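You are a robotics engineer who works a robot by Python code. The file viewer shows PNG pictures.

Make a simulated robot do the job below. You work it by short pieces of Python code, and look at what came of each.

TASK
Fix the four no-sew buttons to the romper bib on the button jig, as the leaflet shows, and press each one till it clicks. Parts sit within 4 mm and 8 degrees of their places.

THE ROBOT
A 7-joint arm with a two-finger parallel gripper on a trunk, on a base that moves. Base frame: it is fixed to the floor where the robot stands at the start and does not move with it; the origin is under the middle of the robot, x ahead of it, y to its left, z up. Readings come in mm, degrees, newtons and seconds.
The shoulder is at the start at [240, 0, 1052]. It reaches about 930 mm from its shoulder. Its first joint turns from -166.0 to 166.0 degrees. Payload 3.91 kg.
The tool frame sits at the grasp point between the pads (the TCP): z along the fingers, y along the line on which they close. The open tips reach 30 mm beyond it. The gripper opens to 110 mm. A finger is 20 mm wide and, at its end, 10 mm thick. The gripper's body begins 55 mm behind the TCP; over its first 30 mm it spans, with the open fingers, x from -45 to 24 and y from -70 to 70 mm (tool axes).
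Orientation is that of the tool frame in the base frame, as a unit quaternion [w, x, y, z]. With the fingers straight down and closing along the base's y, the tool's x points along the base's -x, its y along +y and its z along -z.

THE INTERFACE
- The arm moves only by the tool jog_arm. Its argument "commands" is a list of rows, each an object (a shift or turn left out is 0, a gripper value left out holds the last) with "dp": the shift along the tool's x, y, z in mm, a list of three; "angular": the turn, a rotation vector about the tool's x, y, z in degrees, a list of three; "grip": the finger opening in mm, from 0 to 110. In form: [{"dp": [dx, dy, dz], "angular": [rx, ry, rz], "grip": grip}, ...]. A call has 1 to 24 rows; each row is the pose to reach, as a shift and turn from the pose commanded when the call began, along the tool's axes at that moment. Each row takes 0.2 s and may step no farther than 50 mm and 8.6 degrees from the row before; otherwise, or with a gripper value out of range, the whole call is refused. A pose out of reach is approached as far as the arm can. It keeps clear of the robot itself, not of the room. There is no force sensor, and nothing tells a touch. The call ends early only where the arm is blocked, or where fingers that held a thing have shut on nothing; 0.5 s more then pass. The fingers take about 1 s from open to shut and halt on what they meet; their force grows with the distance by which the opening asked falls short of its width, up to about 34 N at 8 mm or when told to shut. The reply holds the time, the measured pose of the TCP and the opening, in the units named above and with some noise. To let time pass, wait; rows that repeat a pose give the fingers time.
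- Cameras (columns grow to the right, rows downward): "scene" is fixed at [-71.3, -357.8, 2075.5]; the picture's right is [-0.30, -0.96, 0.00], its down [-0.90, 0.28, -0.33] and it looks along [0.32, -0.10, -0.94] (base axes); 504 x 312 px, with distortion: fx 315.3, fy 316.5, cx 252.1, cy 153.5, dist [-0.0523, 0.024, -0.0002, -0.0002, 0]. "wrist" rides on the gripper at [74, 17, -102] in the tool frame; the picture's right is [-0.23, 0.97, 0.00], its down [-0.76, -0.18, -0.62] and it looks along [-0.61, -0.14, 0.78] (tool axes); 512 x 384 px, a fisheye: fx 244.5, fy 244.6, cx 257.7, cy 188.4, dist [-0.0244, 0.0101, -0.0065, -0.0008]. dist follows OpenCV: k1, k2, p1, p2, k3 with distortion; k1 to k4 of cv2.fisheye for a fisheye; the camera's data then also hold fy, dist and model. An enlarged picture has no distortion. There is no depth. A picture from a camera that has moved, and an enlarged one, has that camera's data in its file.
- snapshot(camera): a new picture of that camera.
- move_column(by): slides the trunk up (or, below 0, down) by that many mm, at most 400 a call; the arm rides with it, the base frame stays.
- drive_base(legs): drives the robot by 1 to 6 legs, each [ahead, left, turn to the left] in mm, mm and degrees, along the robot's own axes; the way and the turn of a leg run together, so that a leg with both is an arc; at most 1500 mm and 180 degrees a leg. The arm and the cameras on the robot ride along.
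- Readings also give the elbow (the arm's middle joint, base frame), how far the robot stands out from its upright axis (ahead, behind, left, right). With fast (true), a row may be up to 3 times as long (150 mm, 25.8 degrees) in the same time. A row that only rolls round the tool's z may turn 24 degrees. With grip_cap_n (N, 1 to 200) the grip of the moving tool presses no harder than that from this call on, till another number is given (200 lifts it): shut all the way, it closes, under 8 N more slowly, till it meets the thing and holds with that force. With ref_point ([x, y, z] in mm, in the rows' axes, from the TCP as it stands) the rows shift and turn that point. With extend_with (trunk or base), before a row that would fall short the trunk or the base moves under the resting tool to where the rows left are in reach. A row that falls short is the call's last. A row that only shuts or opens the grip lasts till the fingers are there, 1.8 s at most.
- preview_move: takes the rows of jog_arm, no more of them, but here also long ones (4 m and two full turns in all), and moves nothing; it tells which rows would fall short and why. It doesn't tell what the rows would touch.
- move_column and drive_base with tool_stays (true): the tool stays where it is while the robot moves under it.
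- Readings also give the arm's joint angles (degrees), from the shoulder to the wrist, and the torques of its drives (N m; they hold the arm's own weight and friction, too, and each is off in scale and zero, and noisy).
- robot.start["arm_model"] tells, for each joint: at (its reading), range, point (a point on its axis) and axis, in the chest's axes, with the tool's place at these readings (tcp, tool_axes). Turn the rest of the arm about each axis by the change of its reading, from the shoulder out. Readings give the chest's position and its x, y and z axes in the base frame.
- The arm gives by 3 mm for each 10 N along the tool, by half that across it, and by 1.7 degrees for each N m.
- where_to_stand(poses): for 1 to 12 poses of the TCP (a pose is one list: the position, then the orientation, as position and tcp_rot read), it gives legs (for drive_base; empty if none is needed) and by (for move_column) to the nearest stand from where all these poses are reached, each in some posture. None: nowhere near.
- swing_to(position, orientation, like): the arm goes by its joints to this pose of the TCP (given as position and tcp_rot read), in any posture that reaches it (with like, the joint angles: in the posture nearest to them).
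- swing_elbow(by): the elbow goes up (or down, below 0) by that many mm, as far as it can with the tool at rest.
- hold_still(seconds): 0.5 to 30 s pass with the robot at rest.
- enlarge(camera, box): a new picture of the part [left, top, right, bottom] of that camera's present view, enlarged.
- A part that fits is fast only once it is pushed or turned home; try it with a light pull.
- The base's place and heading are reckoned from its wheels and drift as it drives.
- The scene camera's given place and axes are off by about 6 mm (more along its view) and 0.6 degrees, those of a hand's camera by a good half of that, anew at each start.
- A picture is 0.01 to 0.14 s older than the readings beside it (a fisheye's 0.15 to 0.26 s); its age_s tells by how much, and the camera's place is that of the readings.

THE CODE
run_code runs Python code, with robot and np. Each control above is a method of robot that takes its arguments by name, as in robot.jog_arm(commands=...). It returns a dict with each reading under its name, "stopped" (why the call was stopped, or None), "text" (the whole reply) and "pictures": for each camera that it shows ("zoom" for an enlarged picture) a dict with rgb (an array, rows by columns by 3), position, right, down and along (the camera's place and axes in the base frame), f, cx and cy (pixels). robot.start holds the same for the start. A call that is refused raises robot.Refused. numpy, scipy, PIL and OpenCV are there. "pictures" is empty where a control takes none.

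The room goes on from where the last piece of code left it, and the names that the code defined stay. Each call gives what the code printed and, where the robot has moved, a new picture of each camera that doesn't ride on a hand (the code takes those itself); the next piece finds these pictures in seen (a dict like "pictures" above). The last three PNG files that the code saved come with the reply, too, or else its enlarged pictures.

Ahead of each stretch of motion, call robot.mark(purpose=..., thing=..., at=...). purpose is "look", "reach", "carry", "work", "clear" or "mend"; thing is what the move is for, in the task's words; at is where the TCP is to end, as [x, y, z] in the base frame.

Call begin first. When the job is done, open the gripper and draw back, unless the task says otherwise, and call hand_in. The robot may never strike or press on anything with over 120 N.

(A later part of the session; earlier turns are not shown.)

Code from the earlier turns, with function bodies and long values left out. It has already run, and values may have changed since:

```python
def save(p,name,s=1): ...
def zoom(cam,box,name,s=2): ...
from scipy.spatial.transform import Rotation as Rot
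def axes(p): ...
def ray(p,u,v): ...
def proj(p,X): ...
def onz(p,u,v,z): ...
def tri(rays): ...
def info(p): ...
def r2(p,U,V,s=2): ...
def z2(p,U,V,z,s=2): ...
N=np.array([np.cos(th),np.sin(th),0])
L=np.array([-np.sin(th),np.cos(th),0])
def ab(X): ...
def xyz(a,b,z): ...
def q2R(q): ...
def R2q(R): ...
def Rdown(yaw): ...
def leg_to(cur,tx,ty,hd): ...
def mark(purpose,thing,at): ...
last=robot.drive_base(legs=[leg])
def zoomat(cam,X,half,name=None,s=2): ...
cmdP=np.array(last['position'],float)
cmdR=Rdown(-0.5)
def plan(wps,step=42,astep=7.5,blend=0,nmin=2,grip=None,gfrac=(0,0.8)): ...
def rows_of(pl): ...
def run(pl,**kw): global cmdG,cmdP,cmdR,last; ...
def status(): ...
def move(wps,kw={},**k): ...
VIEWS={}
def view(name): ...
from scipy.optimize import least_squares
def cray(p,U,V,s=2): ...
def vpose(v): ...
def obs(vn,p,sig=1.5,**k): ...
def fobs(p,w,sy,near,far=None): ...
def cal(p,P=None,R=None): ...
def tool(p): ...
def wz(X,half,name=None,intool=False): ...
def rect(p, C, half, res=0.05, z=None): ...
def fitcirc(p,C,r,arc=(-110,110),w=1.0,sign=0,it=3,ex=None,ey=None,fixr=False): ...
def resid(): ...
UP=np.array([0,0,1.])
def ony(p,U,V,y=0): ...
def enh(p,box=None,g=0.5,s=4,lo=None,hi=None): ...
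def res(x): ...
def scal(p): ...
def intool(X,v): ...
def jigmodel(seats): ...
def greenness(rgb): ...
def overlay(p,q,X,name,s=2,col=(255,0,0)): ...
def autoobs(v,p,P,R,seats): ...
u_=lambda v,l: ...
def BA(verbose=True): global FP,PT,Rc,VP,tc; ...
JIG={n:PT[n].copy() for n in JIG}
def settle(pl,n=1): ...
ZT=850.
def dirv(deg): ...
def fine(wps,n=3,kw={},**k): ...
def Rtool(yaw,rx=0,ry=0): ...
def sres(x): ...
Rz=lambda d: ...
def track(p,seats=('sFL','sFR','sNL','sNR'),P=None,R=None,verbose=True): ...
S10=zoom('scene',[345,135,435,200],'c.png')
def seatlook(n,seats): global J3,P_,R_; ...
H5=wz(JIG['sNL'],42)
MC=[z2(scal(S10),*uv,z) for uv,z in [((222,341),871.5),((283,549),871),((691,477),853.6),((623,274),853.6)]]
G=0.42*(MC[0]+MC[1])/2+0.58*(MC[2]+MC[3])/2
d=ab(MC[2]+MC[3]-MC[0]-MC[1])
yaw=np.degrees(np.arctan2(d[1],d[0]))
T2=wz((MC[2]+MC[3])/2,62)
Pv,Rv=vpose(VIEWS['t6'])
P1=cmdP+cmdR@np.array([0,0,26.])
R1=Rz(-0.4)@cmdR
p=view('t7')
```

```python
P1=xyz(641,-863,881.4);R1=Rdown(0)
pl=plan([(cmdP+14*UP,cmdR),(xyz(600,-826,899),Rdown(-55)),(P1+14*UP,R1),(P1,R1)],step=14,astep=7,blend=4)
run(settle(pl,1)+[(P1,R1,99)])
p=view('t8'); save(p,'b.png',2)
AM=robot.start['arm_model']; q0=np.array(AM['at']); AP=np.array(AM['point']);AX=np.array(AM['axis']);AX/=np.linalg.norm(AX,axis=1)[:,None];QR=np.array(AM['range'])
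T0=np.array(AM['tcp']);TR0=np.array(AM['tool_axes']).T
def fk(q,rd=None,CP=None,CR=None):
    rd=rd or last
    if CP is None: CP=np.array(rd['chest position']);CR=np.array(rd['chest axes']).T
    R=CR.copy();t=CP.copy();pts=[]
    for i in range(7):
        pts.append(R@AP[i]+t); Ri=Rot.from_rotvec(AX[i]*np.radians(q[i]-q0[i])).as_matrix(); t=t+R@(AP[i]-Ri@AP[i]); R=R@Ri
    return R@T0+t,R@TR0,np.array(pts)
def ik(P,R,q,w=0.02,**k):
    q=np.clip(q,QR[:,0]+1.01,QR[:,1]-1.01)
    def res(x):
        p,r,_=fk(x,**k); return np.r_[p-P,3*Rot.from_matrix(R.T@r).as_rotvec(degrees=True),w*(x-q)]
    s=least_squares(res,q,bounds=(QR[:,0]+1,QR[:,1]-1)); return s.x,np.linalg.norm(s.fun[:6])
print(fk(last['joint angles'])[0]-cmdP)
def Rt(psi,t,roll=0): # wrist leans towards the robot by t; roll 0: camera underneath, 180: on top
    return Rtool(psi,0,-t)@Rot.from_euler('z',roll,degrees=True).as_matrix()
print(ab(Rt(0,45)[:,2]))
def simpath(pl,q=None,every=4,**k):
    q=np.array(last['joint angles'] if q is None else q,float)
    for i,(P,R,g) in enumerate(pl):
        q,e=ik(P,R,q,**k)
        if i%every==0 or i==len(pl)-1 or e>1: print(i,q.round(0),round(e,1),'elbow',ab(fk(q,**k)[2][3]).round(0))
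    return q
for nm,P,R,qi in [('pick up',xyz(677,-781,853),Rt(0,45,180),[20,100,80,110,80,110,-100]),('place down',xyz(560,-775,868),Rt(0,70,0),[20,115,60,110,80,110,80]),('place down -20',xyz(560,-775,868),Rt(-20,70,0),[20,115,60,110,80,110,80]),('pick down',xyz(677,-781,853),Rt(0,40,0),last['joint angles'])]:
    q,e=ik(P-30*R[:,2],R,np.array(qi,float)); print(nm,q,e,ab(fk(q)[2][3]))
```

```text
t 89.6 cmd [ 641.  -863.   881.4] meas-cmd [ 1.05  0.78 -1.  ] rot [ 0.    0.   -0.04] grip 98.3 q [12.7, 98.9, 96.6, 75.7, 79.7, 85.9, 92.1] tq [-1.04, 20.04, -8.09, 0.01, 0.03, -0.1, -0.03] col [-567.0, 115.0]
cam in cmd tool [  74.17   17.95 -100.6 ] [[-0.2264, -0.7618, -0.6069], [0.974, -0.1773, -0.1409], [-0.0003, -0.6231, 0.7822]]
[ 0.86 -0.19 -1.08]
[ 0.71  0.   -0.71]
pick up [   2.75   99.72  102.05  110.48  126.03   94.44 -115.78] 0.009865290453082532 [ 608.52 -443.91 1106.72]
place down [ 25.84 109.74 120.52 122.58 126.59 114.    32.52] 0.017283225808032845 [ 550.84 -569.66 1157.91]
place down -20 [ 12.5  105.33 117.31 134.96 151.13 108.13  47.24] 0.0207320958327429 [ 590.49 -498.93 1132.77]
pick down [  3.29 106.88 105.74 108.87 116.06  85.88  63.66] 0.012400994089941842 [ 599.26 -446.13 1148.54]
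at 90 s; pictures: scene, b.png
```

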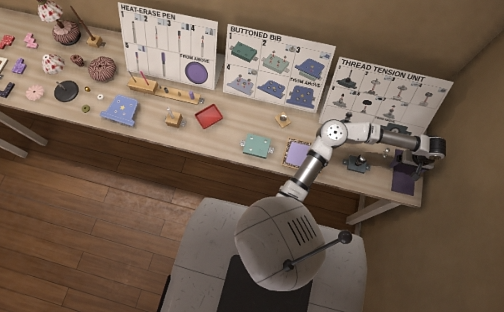

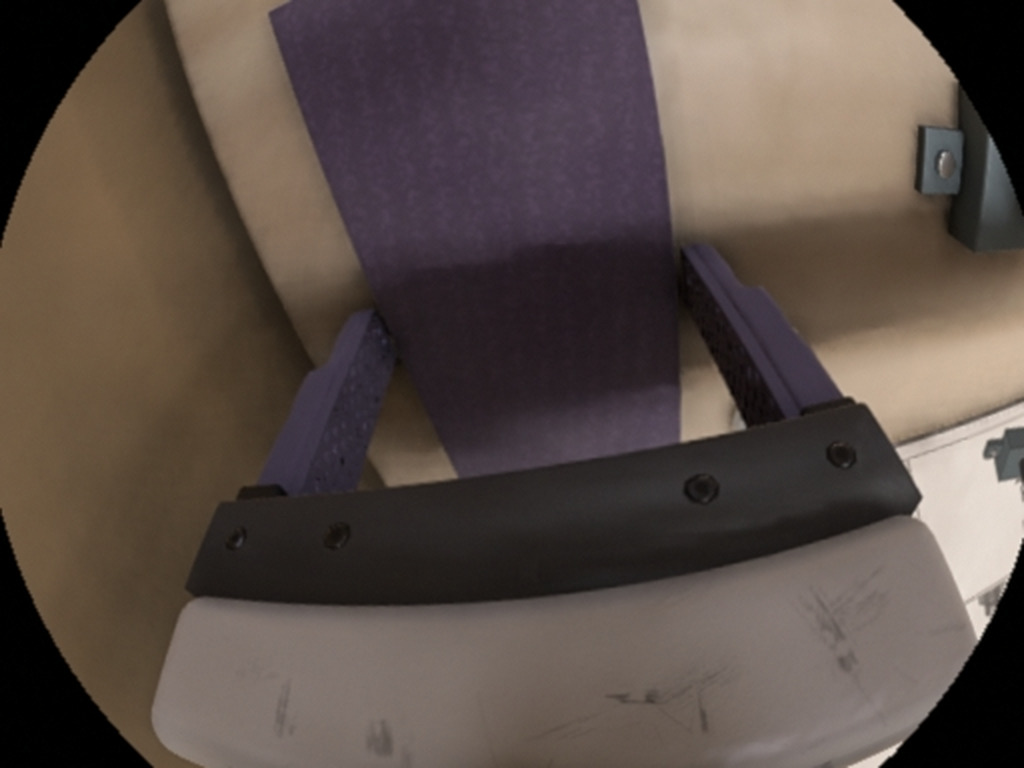

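```python
for n,uv in dict(k2=(461,195),k1=(484,137),k3=(517,63)).items(): print(n,ab(z2(scal(S10),*uv,859.5)),ab(PT[n]))
def apexP(C,R,h):  # TCP that puts the finger's lowest corner at height h over point C of the bench
    sx=1 if R[2,0]<0 else -1
    return np.r_[C[:2],ZT+h]-R@np.array([9.7*sx,0,30])
C2=PT['k2'].copy(); R1=Rt(20,42); P1=apexP(C2,R1,16)
mark('mend','upside-down button cap, to turn it over',apexP(C2,R1,1))
pl=plan([(cmdP+32*UP,cmdR),(P1+22*UP,R1),(P1,R1)],step=20,astep=8,blend=8,grip=26,gfrac=(0.25,1))
print(robot.preview_move(commands=rows_of(pl))['text'])
run(settle(pl,3))
p=view('k1'); save(p,'a.png',2)
K1=wz(C2-2*UP,42); enh(K1,s=2,g=0.7).save('b.png')
zoom('scene',[350,130,440,200],'c.png');
```

```text
k2 [ 676.27 -779.42  859.5 ] [ 676.56 -781.51  860.44]
k1 [ 705.53 -786.35  859.5 ] [ 704.52 -787.08  860.43]
k3 [ 743.85 -796.9   859.5 ] [ 742.   -797.07  860.43]
every row is in reach
t 92.5 cmd [ 664.47 -785.91  894.78] meas-cmd [-0.38 -1.41 -0.28] rot [-0.18  0.11 -0.13] grip 25.3 q [12.2, 110.9, 110.2, 98.1, 104.7, 93.7, 51.2] tq [-1.19, 18.42, -7.26, -1.8, 0.57, 0.33, 0.02] col [-567.0, 115.0]
cam in cmd tool [  75.     16.17 -103.08] [[-0.2249, -0.7634, -0.6055], [0.9744, -0.177, -0.1388], [-0.0012, -0.6212, 0.7836]]
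at 93 s; pictures: scene, a.png, b.png, c.png
```

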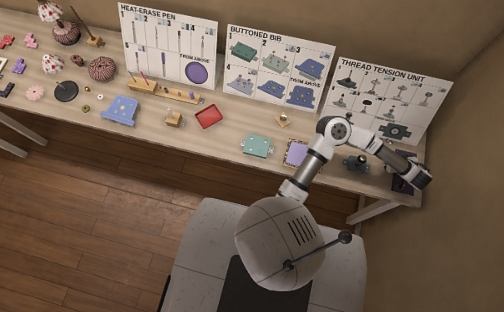

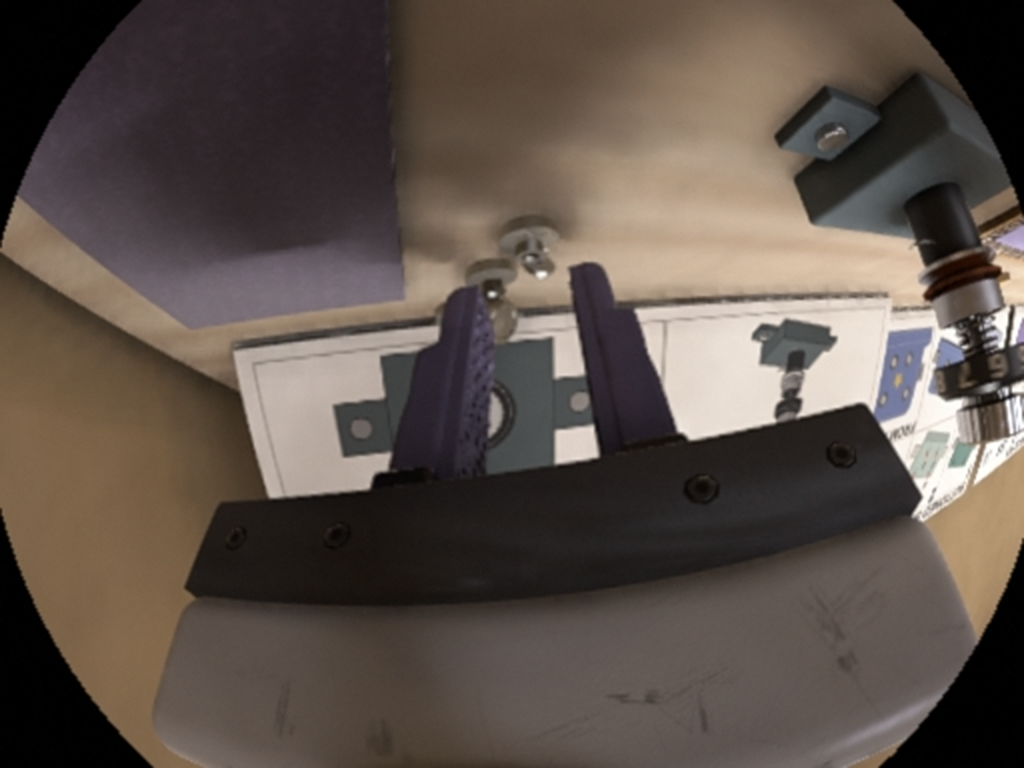

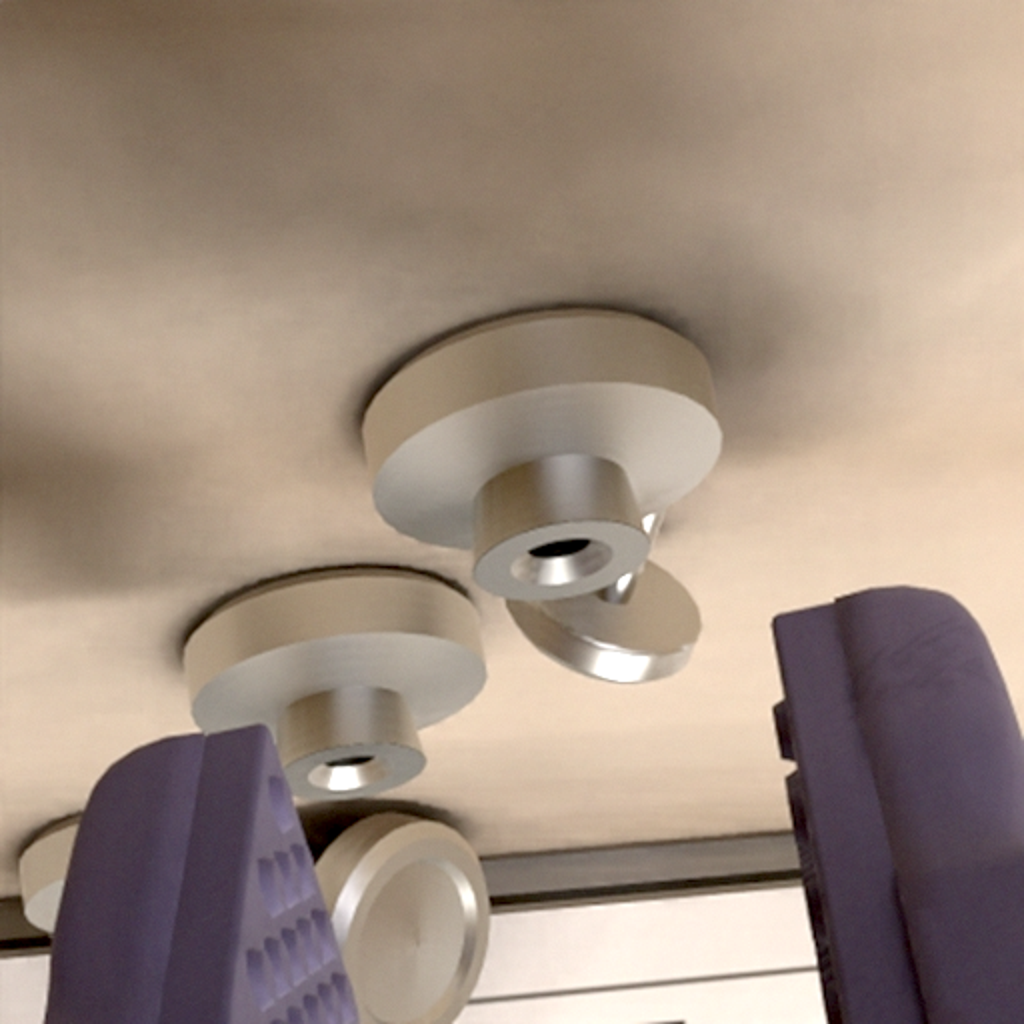

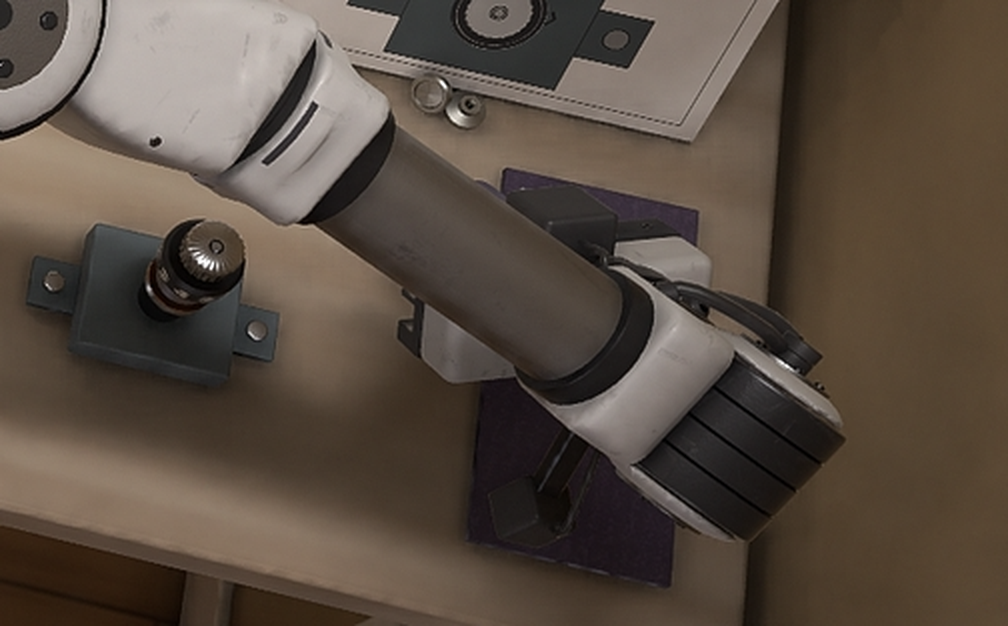

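```python
Pv,Rv=vpose(VIEWS['k1']); q=cal(K1,Pv,Rv)
for uvw,uvs in [((562,560),(461,195)),((351,772),(484,137))]:
    X,e=tri([r2(q,*uvw),r2(scal(S10),*uvs)]); print(ab(X),e)
C2,_=tri([r2(q,562,560),r2(scal(S10),461,195)])
def oncyl(q,U,V,C,r):
    o,d=r2(q,U,V); a=d[:2]@d[:2]; b=2*d[:2]@(o-C)[:2]; c=(o-C)[:2]@(o-C)[:2]-r*r; t=(-b-np.sqrt(b*b-4*a*c))/2/a; return o+t*d
print([oncyl(q,560,v,C2,r)[2].round(2) for v,r in [(309,9.55),(383,9.55),(456,4.82),(521,4.82)]])
apex=Pv+Rv@np.array([9.7,0,30]); print('apex',ab(apex),'cap-apex',(C2-apex)@dirv(20),(C2-apex)@dirv(110),(C2-apex)[2])
```

```text
[ 676.12 -779.24  859.64] [0.13729640559797715, 0.13729640559825532]
[ 705.68 -786.55  859.37] [0.1540745253858131, 0.15407452538551097]
[np.float64(850.33), np.float64(854.36), np.float64(855.96), np.float64(859.54)]
apex [ 675.69 -782.73  865.72] cap-apex 1.6014465748709268 3.1350524513836566 -6.087278987517379
at 93 s; pictures: none, as the robot has not moved
```

```python
P1=apexP(C2,cmdR,1.0)+xyz(0.3,0.5,0)
fine([(P1+12*UP,cmdR),(P1,cmdR)],step=7,blend=1.5)
K2=wz([9,0,30],46,intool=True); enh(K2,s=2,g=0.7).save('b.png')
```

```text
t 94.2 cmd [ 664.33 -783.14  879.78] meas-cmd [-0.14 -2.6  -1.18] rot [-0.18  0.11 -0.13] grip 25.3 q [12.2, 109.8, 111.4, 98.5, 105.8, 92.9, 50.1] tq [-1.51, 18.12, -7.56, -2.33, 0.63, 0.34, -0.03] col [-567.0, 115.0]
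at 94 s; pictures: scene, b.png
```

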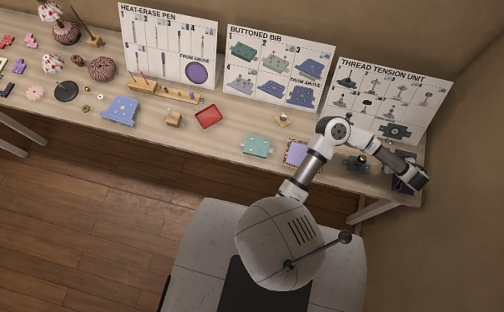

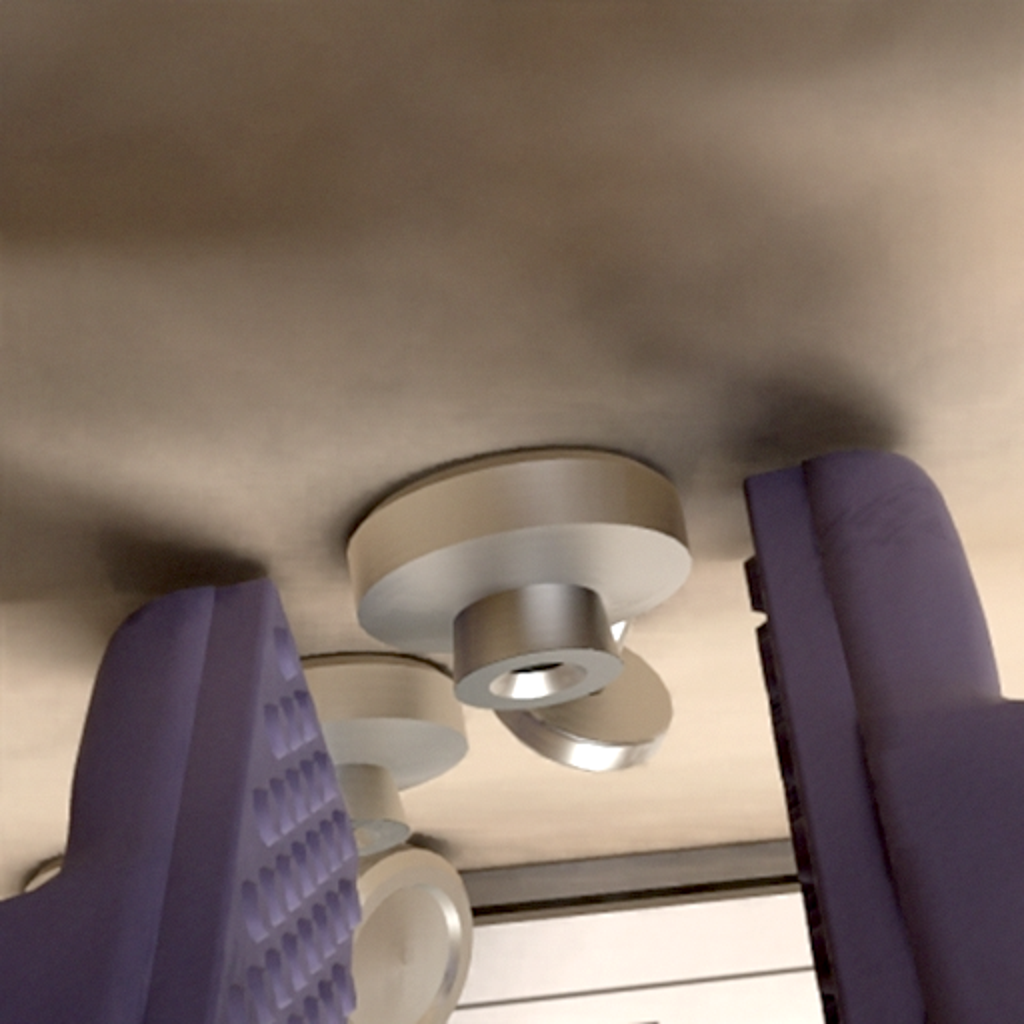

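```python
run(settle([(cmdP,cmdR,17)],1))
K3=wz([9,0,30],46,intool=True); enh(K3,s=2,g=0.7).save('a.png')
if last['grip_width']>17.6:
    fine([(cmdP+22*UP,cmdR)],step=10,n=1)
    K4=wz([9,0,30],46,intool=True); enh(K4,s=2,g=0.7).save('b.png')
```

```text
t 95.2 cmd [ 664.33 -783.14  879.78] meas-cmd [-0.14 -2.6  -1.18] rot [-0.18  0.11 -0.13] grip 18.5 q [12.2, 109.8, 111.4, 98.5, 105.8, 92.9, 50.1] tq [-1.0, 17.71, -6.97, -2.38, 0.7, 0.34, -0.03] col [-567.0, 115.0]
t 96.6 cmd [ 664.33 -783.14  901.78] meas-cmd [-1.31  0.09 -1.48] rot [-0.18  0.11 -0.13] grip 18.5 q [11.4, 111.7, 109.7, 98.8, 104.2, 93.8, 51.4] tq [-1.1, 18.1, -6.91, -1.63, 0.59, 0.43, -0.05] col [-567.0, 115.0]
at 97 s; pictures: scene, a.png, b.png
```

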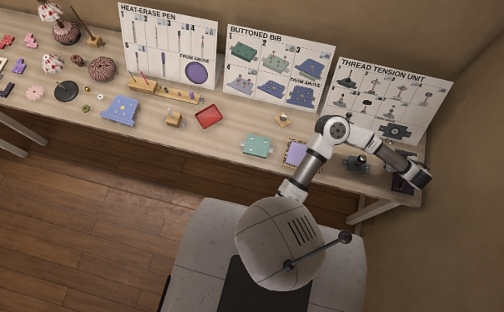

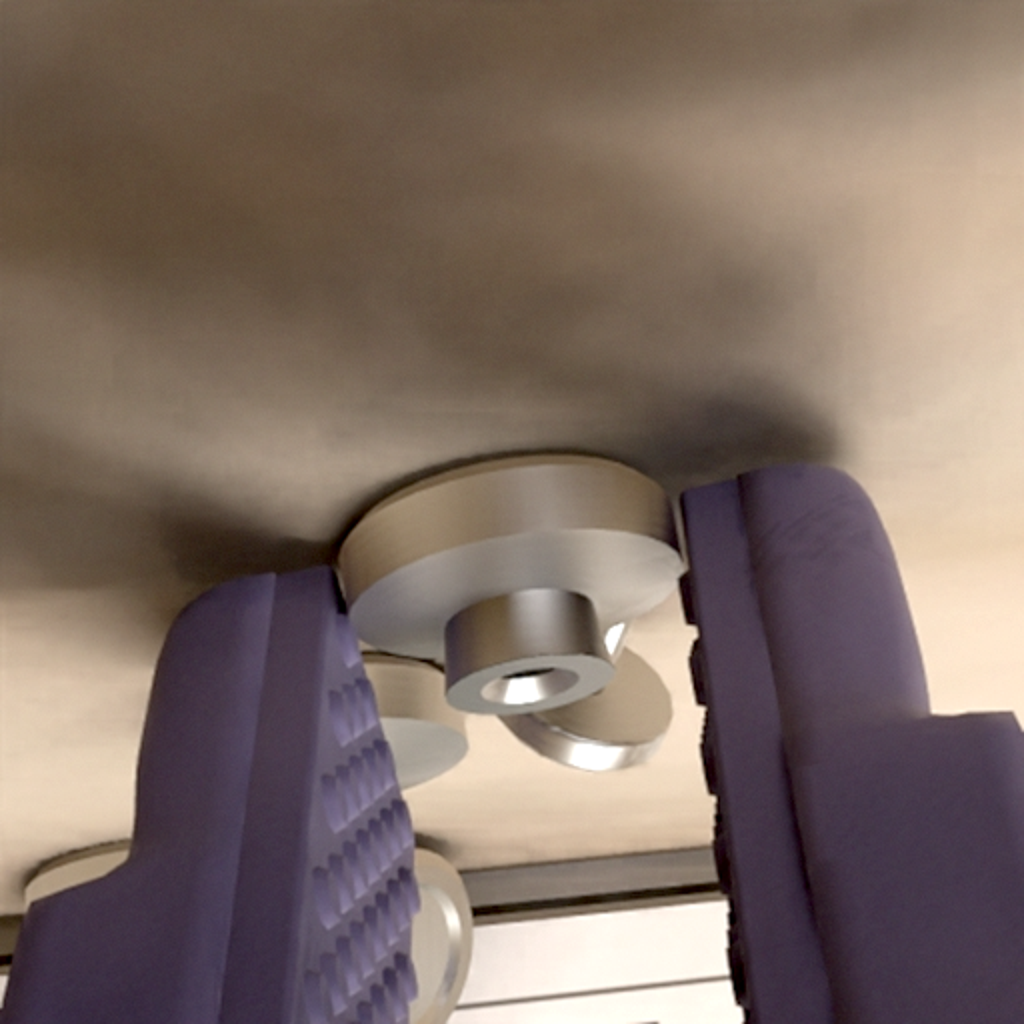

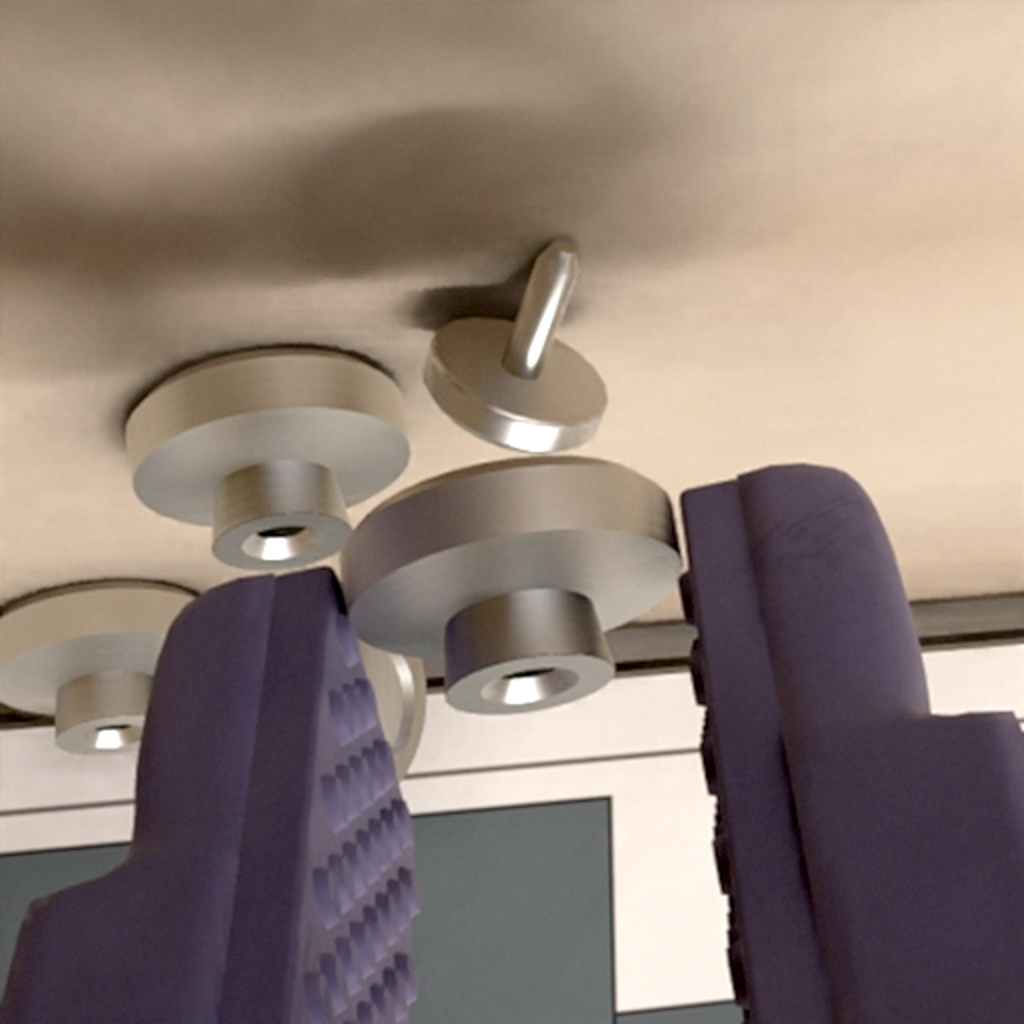

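```python
D1=xyz(560,-790,850); R2=Rt(-6,72,-180); P2=apexP(D1,R2,12)
tipP=lambda T,R: T-30*R[:,2]
Ra=Rt(17,46,-18);Rb=Rt(7,58,-90);Rc_=Rt(-4,69,-162)
pl=plan([(tipP(xyz(660,-782,925),Ra),Ra),(tipP(xyz(600,-786,935),Rb),Rb),(tipP(xyz(563,-790,910),Rc_),Rc_),(P2,R2)],step=25,astep=8.5,blend=10)
print(len(pl)); simpath(pl); print(robot.preview_move(commands=rows_of(pl[-24:]))['text'])
```

```text
23
0 [ 11. 112. 109.  99. 104.  94.  49.] 0.0 elbow [ 579. -492. 1178.]
4 [ 11. 115. 105. 107. 107.  99.  16.] 0.0 elbow [ 571. -491. 1196.]
8 [ 13. 113. 103. 113. 114. 105. -21.] 0.0 elbow [ 574. -499. 1185.]
12 [ 14. 108. 102. 118. 122. 113. -55.] 0.0 elbow [ 579. -510. 1159.]
16 [ 16. 107. 105. 123. 129. 114. -91.] 0.0 elbow [ 578. -520. 1150.]
20 [  22.  109.  116.  124.  133.  114. -132.] 0.0 elbow [ 561. -552. 1155.]
22 [  24.  108.  120.  124.  135.  114. -142.] 0.0 elbow [ 559. -562. 1146.]
every row is in reach
at 97 s; pictures: scene
```

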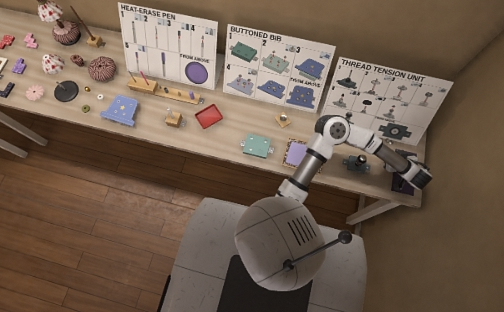

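```python
run(settle(pl,1))
p=view('f1'); save(p,'a.png',2)
K4=wz([9,0,30],46,intool=True); enh(K4,s=2,g=0.7).save('b.png')
zoom('scene',[330,150,440,250],'c.png');
```

```text
t 101.6 cmd [ 534.61 -787.33  880.5 ] meas-cmd [ 0.06 -0.86 -1.  ] rot [0.1  0.12 0.05] grip 18.5 q [24.4, 108.2, 120.3, 123.6, 134.8, 113.7, -142.8] tq [-1.62, 14.99, -6.28, -0.16, 0.75, 0.69, -0.16] col [-567.0, 115.0]
cam in cmd tool [  72.09   18.92 -101.42] [[-0.227, -0.7635, -0.6047], [0.9739, -0.177, -0.1421], [0.0015, -0.6211, 0.7837]]
at 102 s; pictures: scene, a.png, b.png, c.png
```

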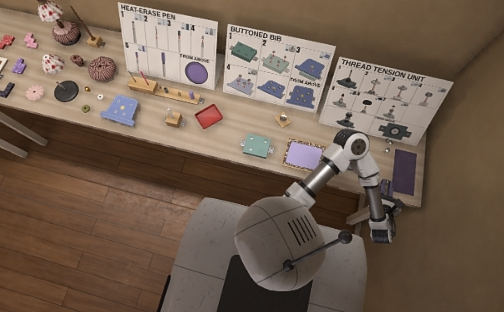

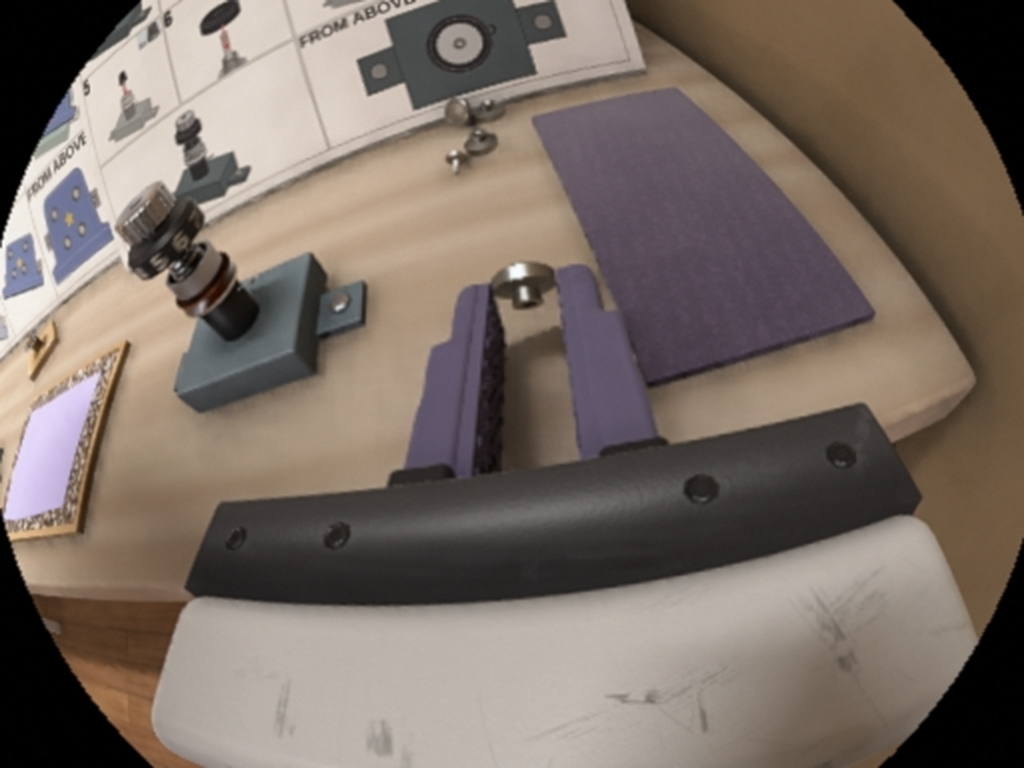

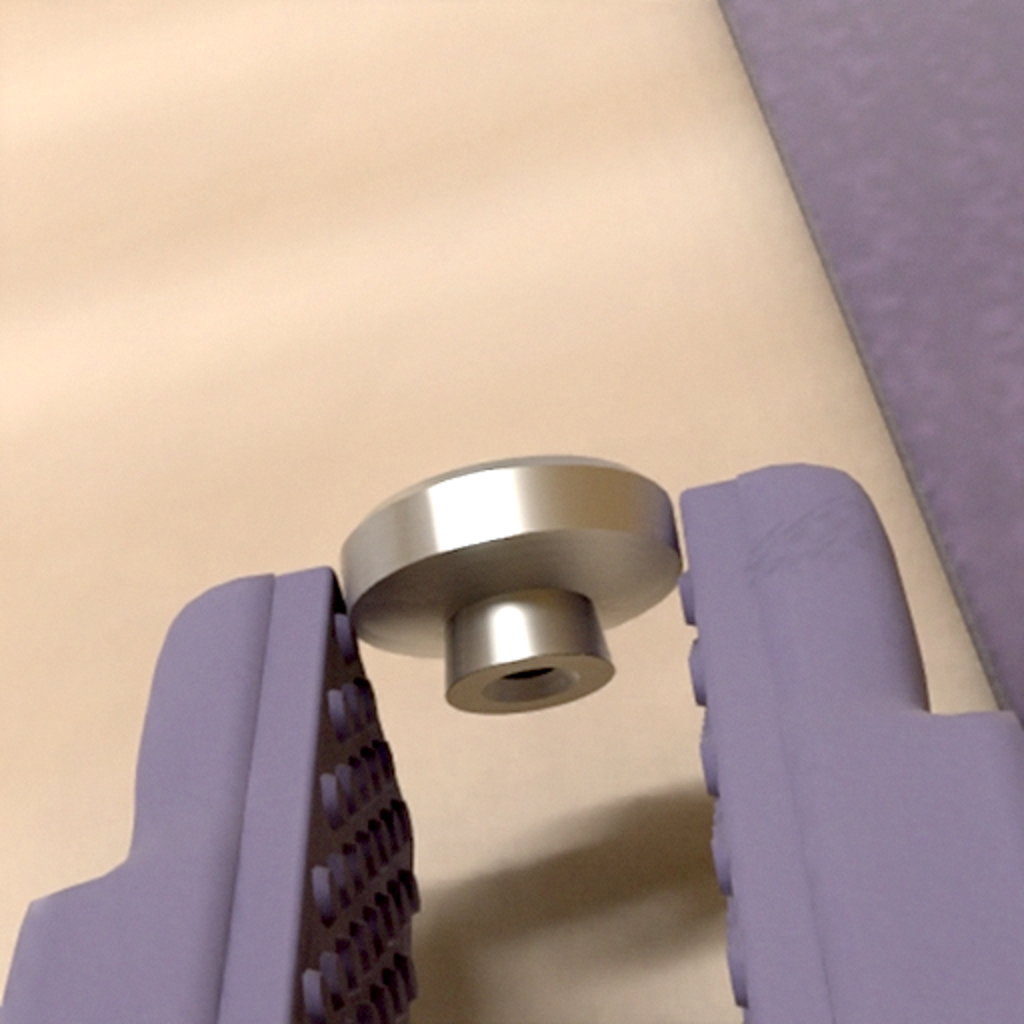

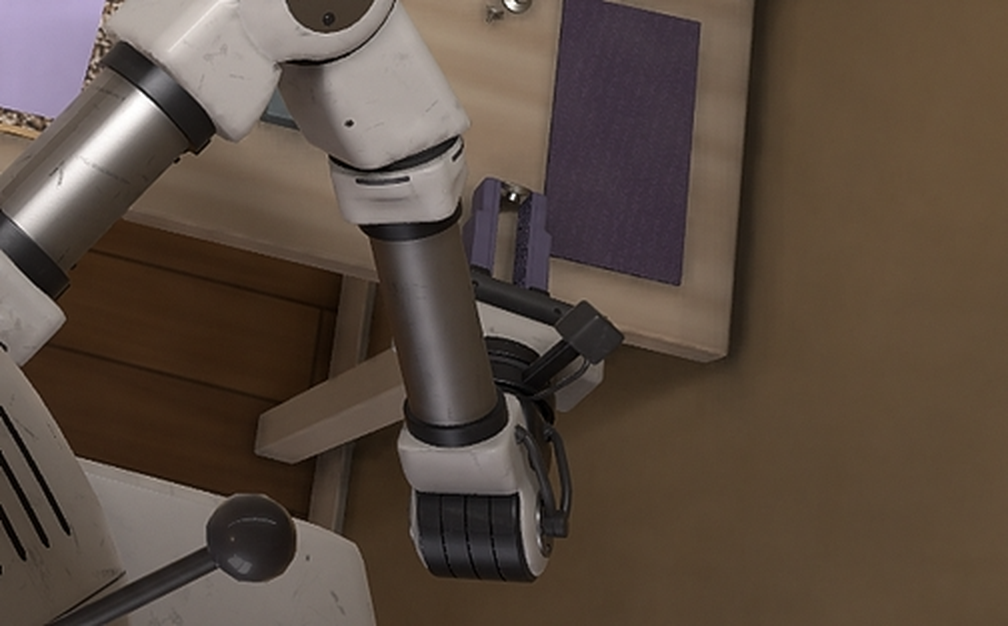

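```python
P1=cmdP-10.3*UP+3*L
run(settle(settle(plan([(P1,cmdR)],step=6),1)+[(P1,cmdR,28)],3))
K4=wz([0,0,30],56,intool=True); enh(K4,s=2,g=0.7).save('b.png')
S11=zoom('scene',[360,170,420,210],'c.png');
```

```text
t 103.9 cmd [ 534.61 -784.33  870.2 ] meas-cmd [-0.48 -0.09 -0.6 ] rot [0.1  0.12 0.05] grip 28.2 q [24.7, 107.0, 121.4, 123.5, 135.7, 113.9, -143.7] tq [-0.25, 15.07, -5.94, 0.04, 0.65, 0.41, 0.02] col [-567.0, 115.0]
at 104 s; pictures: scene, b.png, c.png
```

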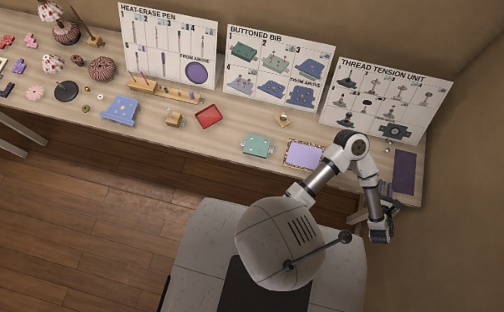

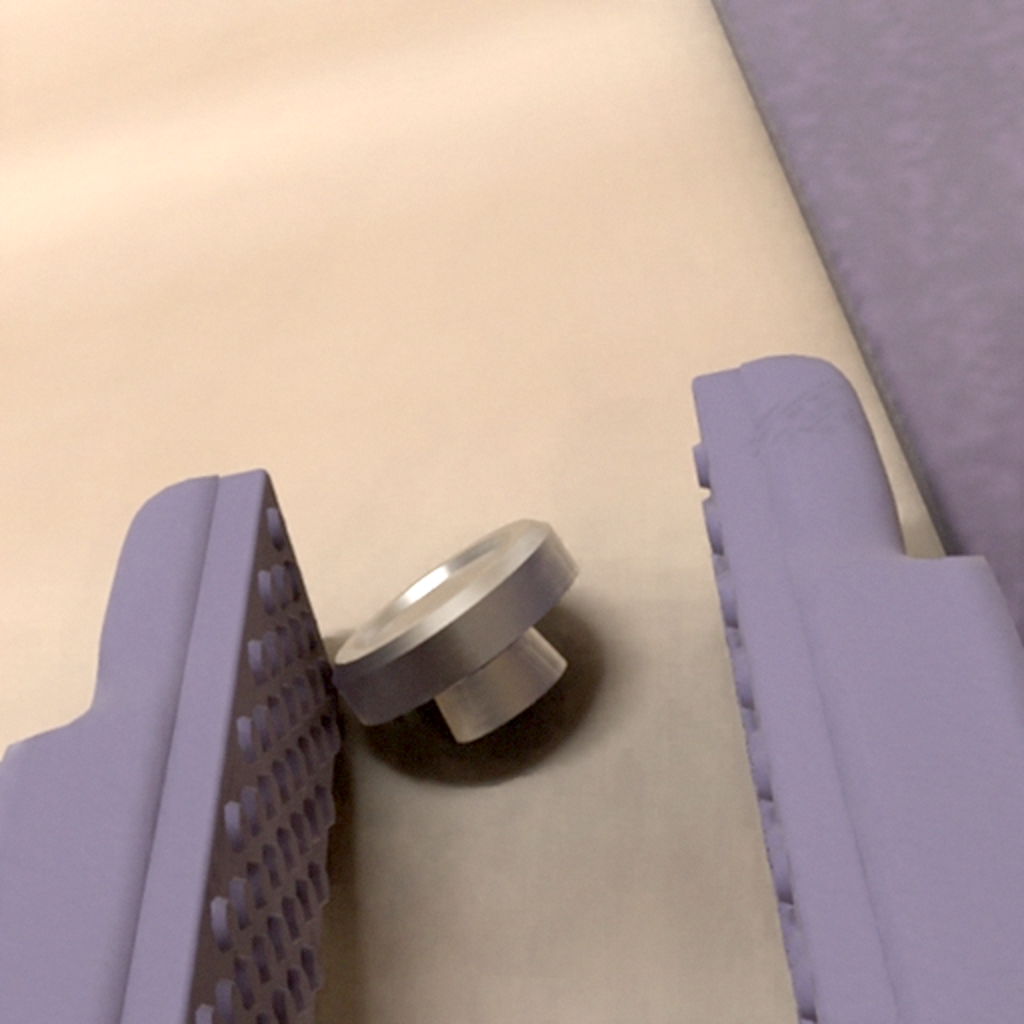

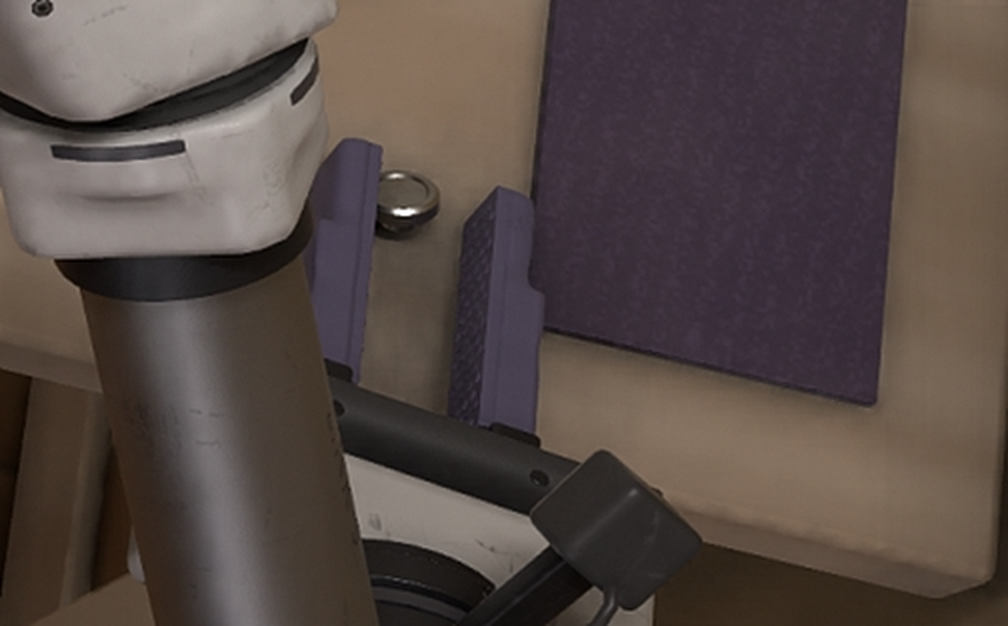

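```python
C1=xyz(705.6,-786.5,850); R1=Rt(0,42,-180); P1=apexP(C1,R1,15)
mark('mend','second upside-down button cap, to turn it over',apexP(C1,R1,1))
pl=plan([(cmdP+32*UP+1.5*L,cmdR),(P1+25*UP-15*N,R1),(P1,R1)],step=26,astep=7,blend=6)
print(len(pl),robot.preview_move(commands=rows_of(pl))['text'])
run(settle(pl,3))
p=view('k2'); save(p,'a.png',2)
K1=wz(C1+8*UP,46); enh(K1,s=2,g=0.7).save('b.png')
S11=zoom('scene',[350,130,440,200],'c.png');
```

```text
10 every row is in reach
t 106.6 cmd [ 692.73 -786.5   893.78] meas-cmd [ 0.53 -0.31 -0.88] rot [-0.08 -0.    0.04] grip 28.3 q [2.1, 105.1, 103.2, 104.3, 118.8, 86.6, -110.6] tq [-1.19, 16.91, -7.9, -1.12, 0.8, 0.14, -0.09] col [-567.0, 115.0]
cam in cmd tool [  72.8    17.18 -102.  ] [[-0.2243, -0.7613, -0.6083], [0.9745, -0.1756, -0.1395], [-0.0006, -0.6241, 0.7813]]
at 107 s; pictures: scene, a.png, b.png, c.png
```

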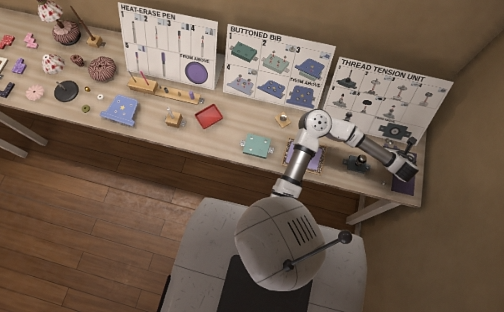

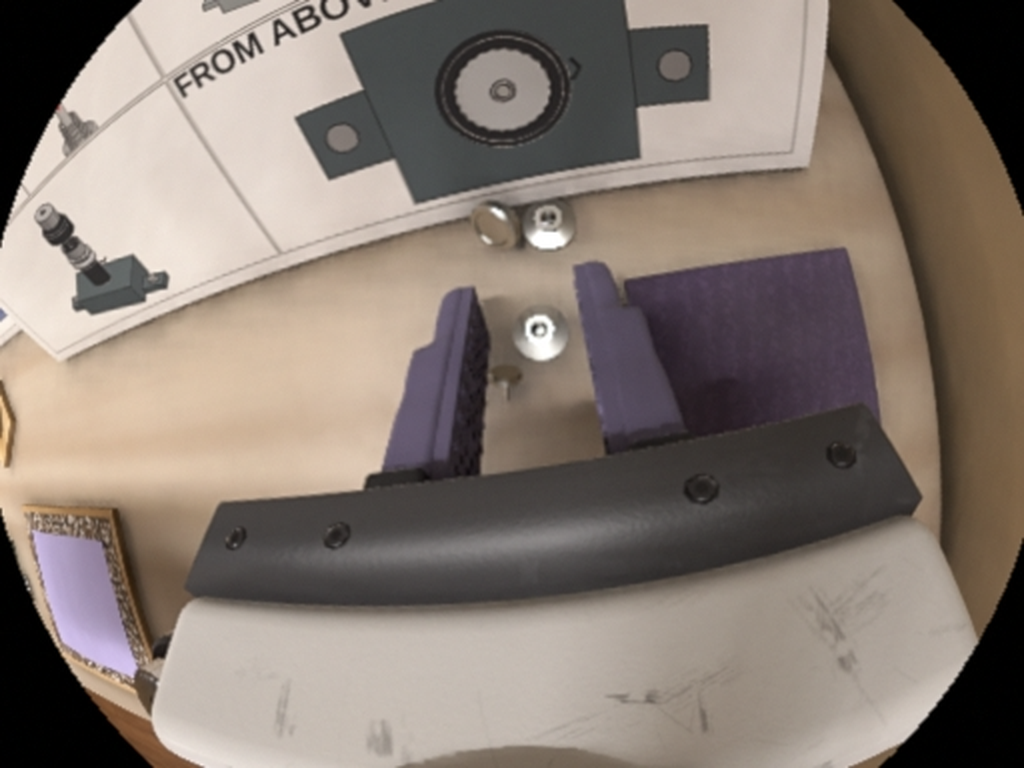

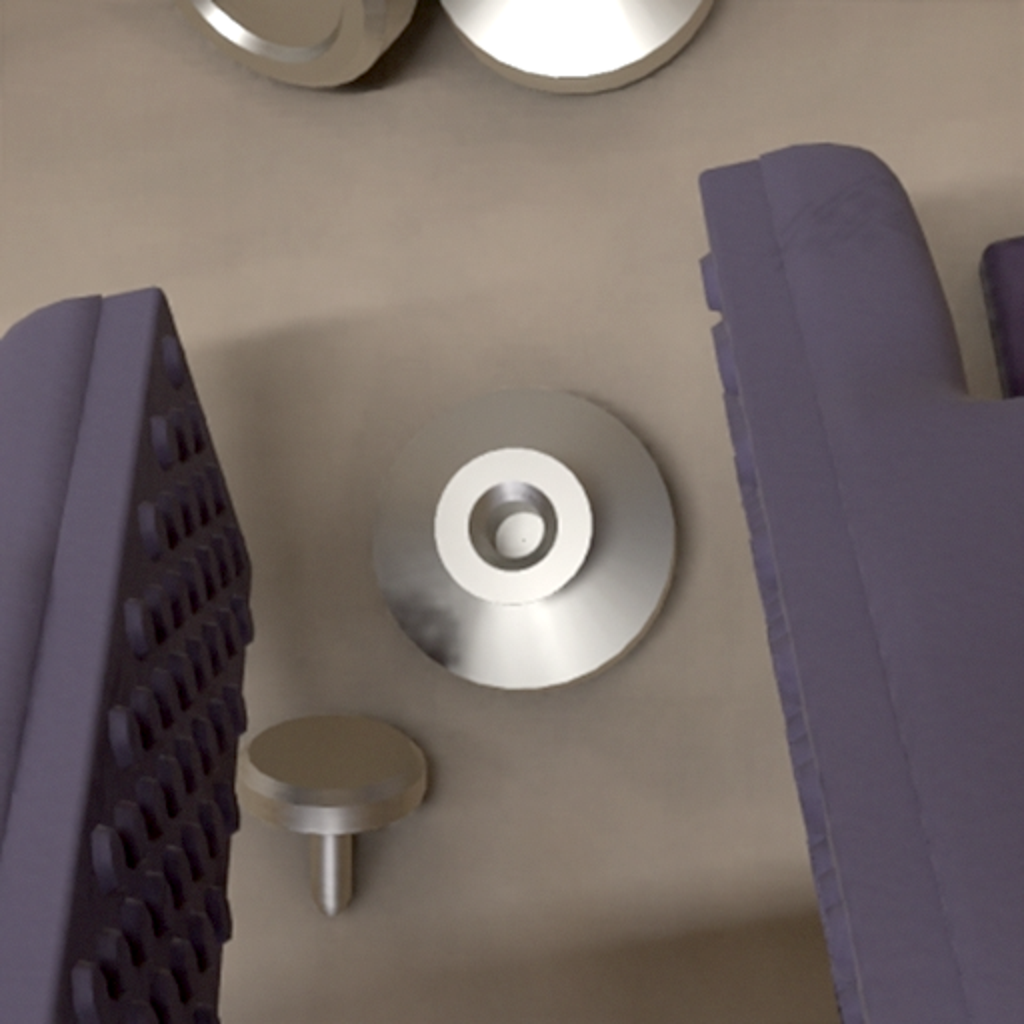

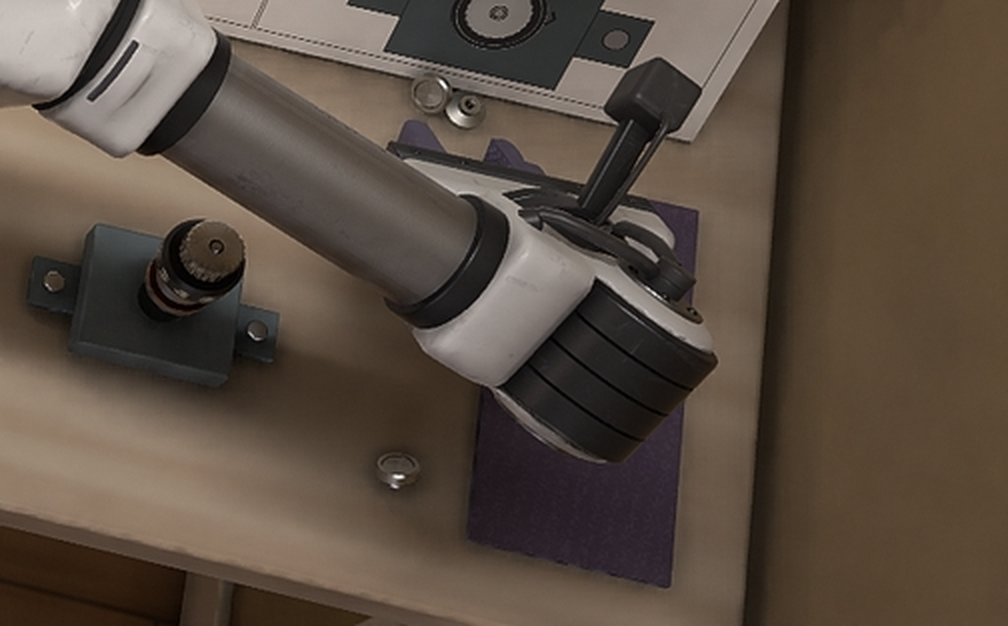

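```python
Pv,Rv=vpose(VIEWS['k2']); q=cal(K1,Pv,Rv)
C1=z2(q,514,526,859.5); apex=Pv+Rv@np.array([-9.7,0,30]); print(ab(C1),ab(apex),fitcirc(q,C1,4.8,arc=(-180,180),w=.5)[1:])
K5=wz(xyz(743,-787,858),42); enh(K5,s=2,g=0.7).save('c.png'); K5q=cal(K5,Pv,Rv)
hA=z2(q,332,775,855.2); tA=z2(q,333,912,850.6); print('pinA',ab(hA),ab(tA))
P1=apexP(C1,cmdR,1.1)
fine([(P1+10*UP,cmdR),(P1,cmdR)],step=7,blend=1.5,grip=25,n=2)
K2=wz([-6,0,30],46,intool=True); enh(K2,s=2,g=0.7).save('b.png')
```

```text
[ 705.51 -787.36  859.5 ] [ 705.34 -786.81  864.14] (np.float64(4.804898180708238), 0.013262251610347775)
pinA [ 692.82 -772.96  855.2 ] [ 684.39 -770.75  850.6 ]
t 107.9 cmd [ 692.64 -787.36  879.88] meas-cmd [ 0.89  1.06 -0.18] rot [-0.08 -0.    0.04] grip 25.5 q [2.7, 103.9, 104.4, 103.8, 120.1, 86.1, -111.3] tq [-1.06, 17.48, -8.29, -0.65, 0.8, 0.21, -0.07] col [-567.0, 115.0]
at 108 s; pictures: scene, c.png, b.png
```

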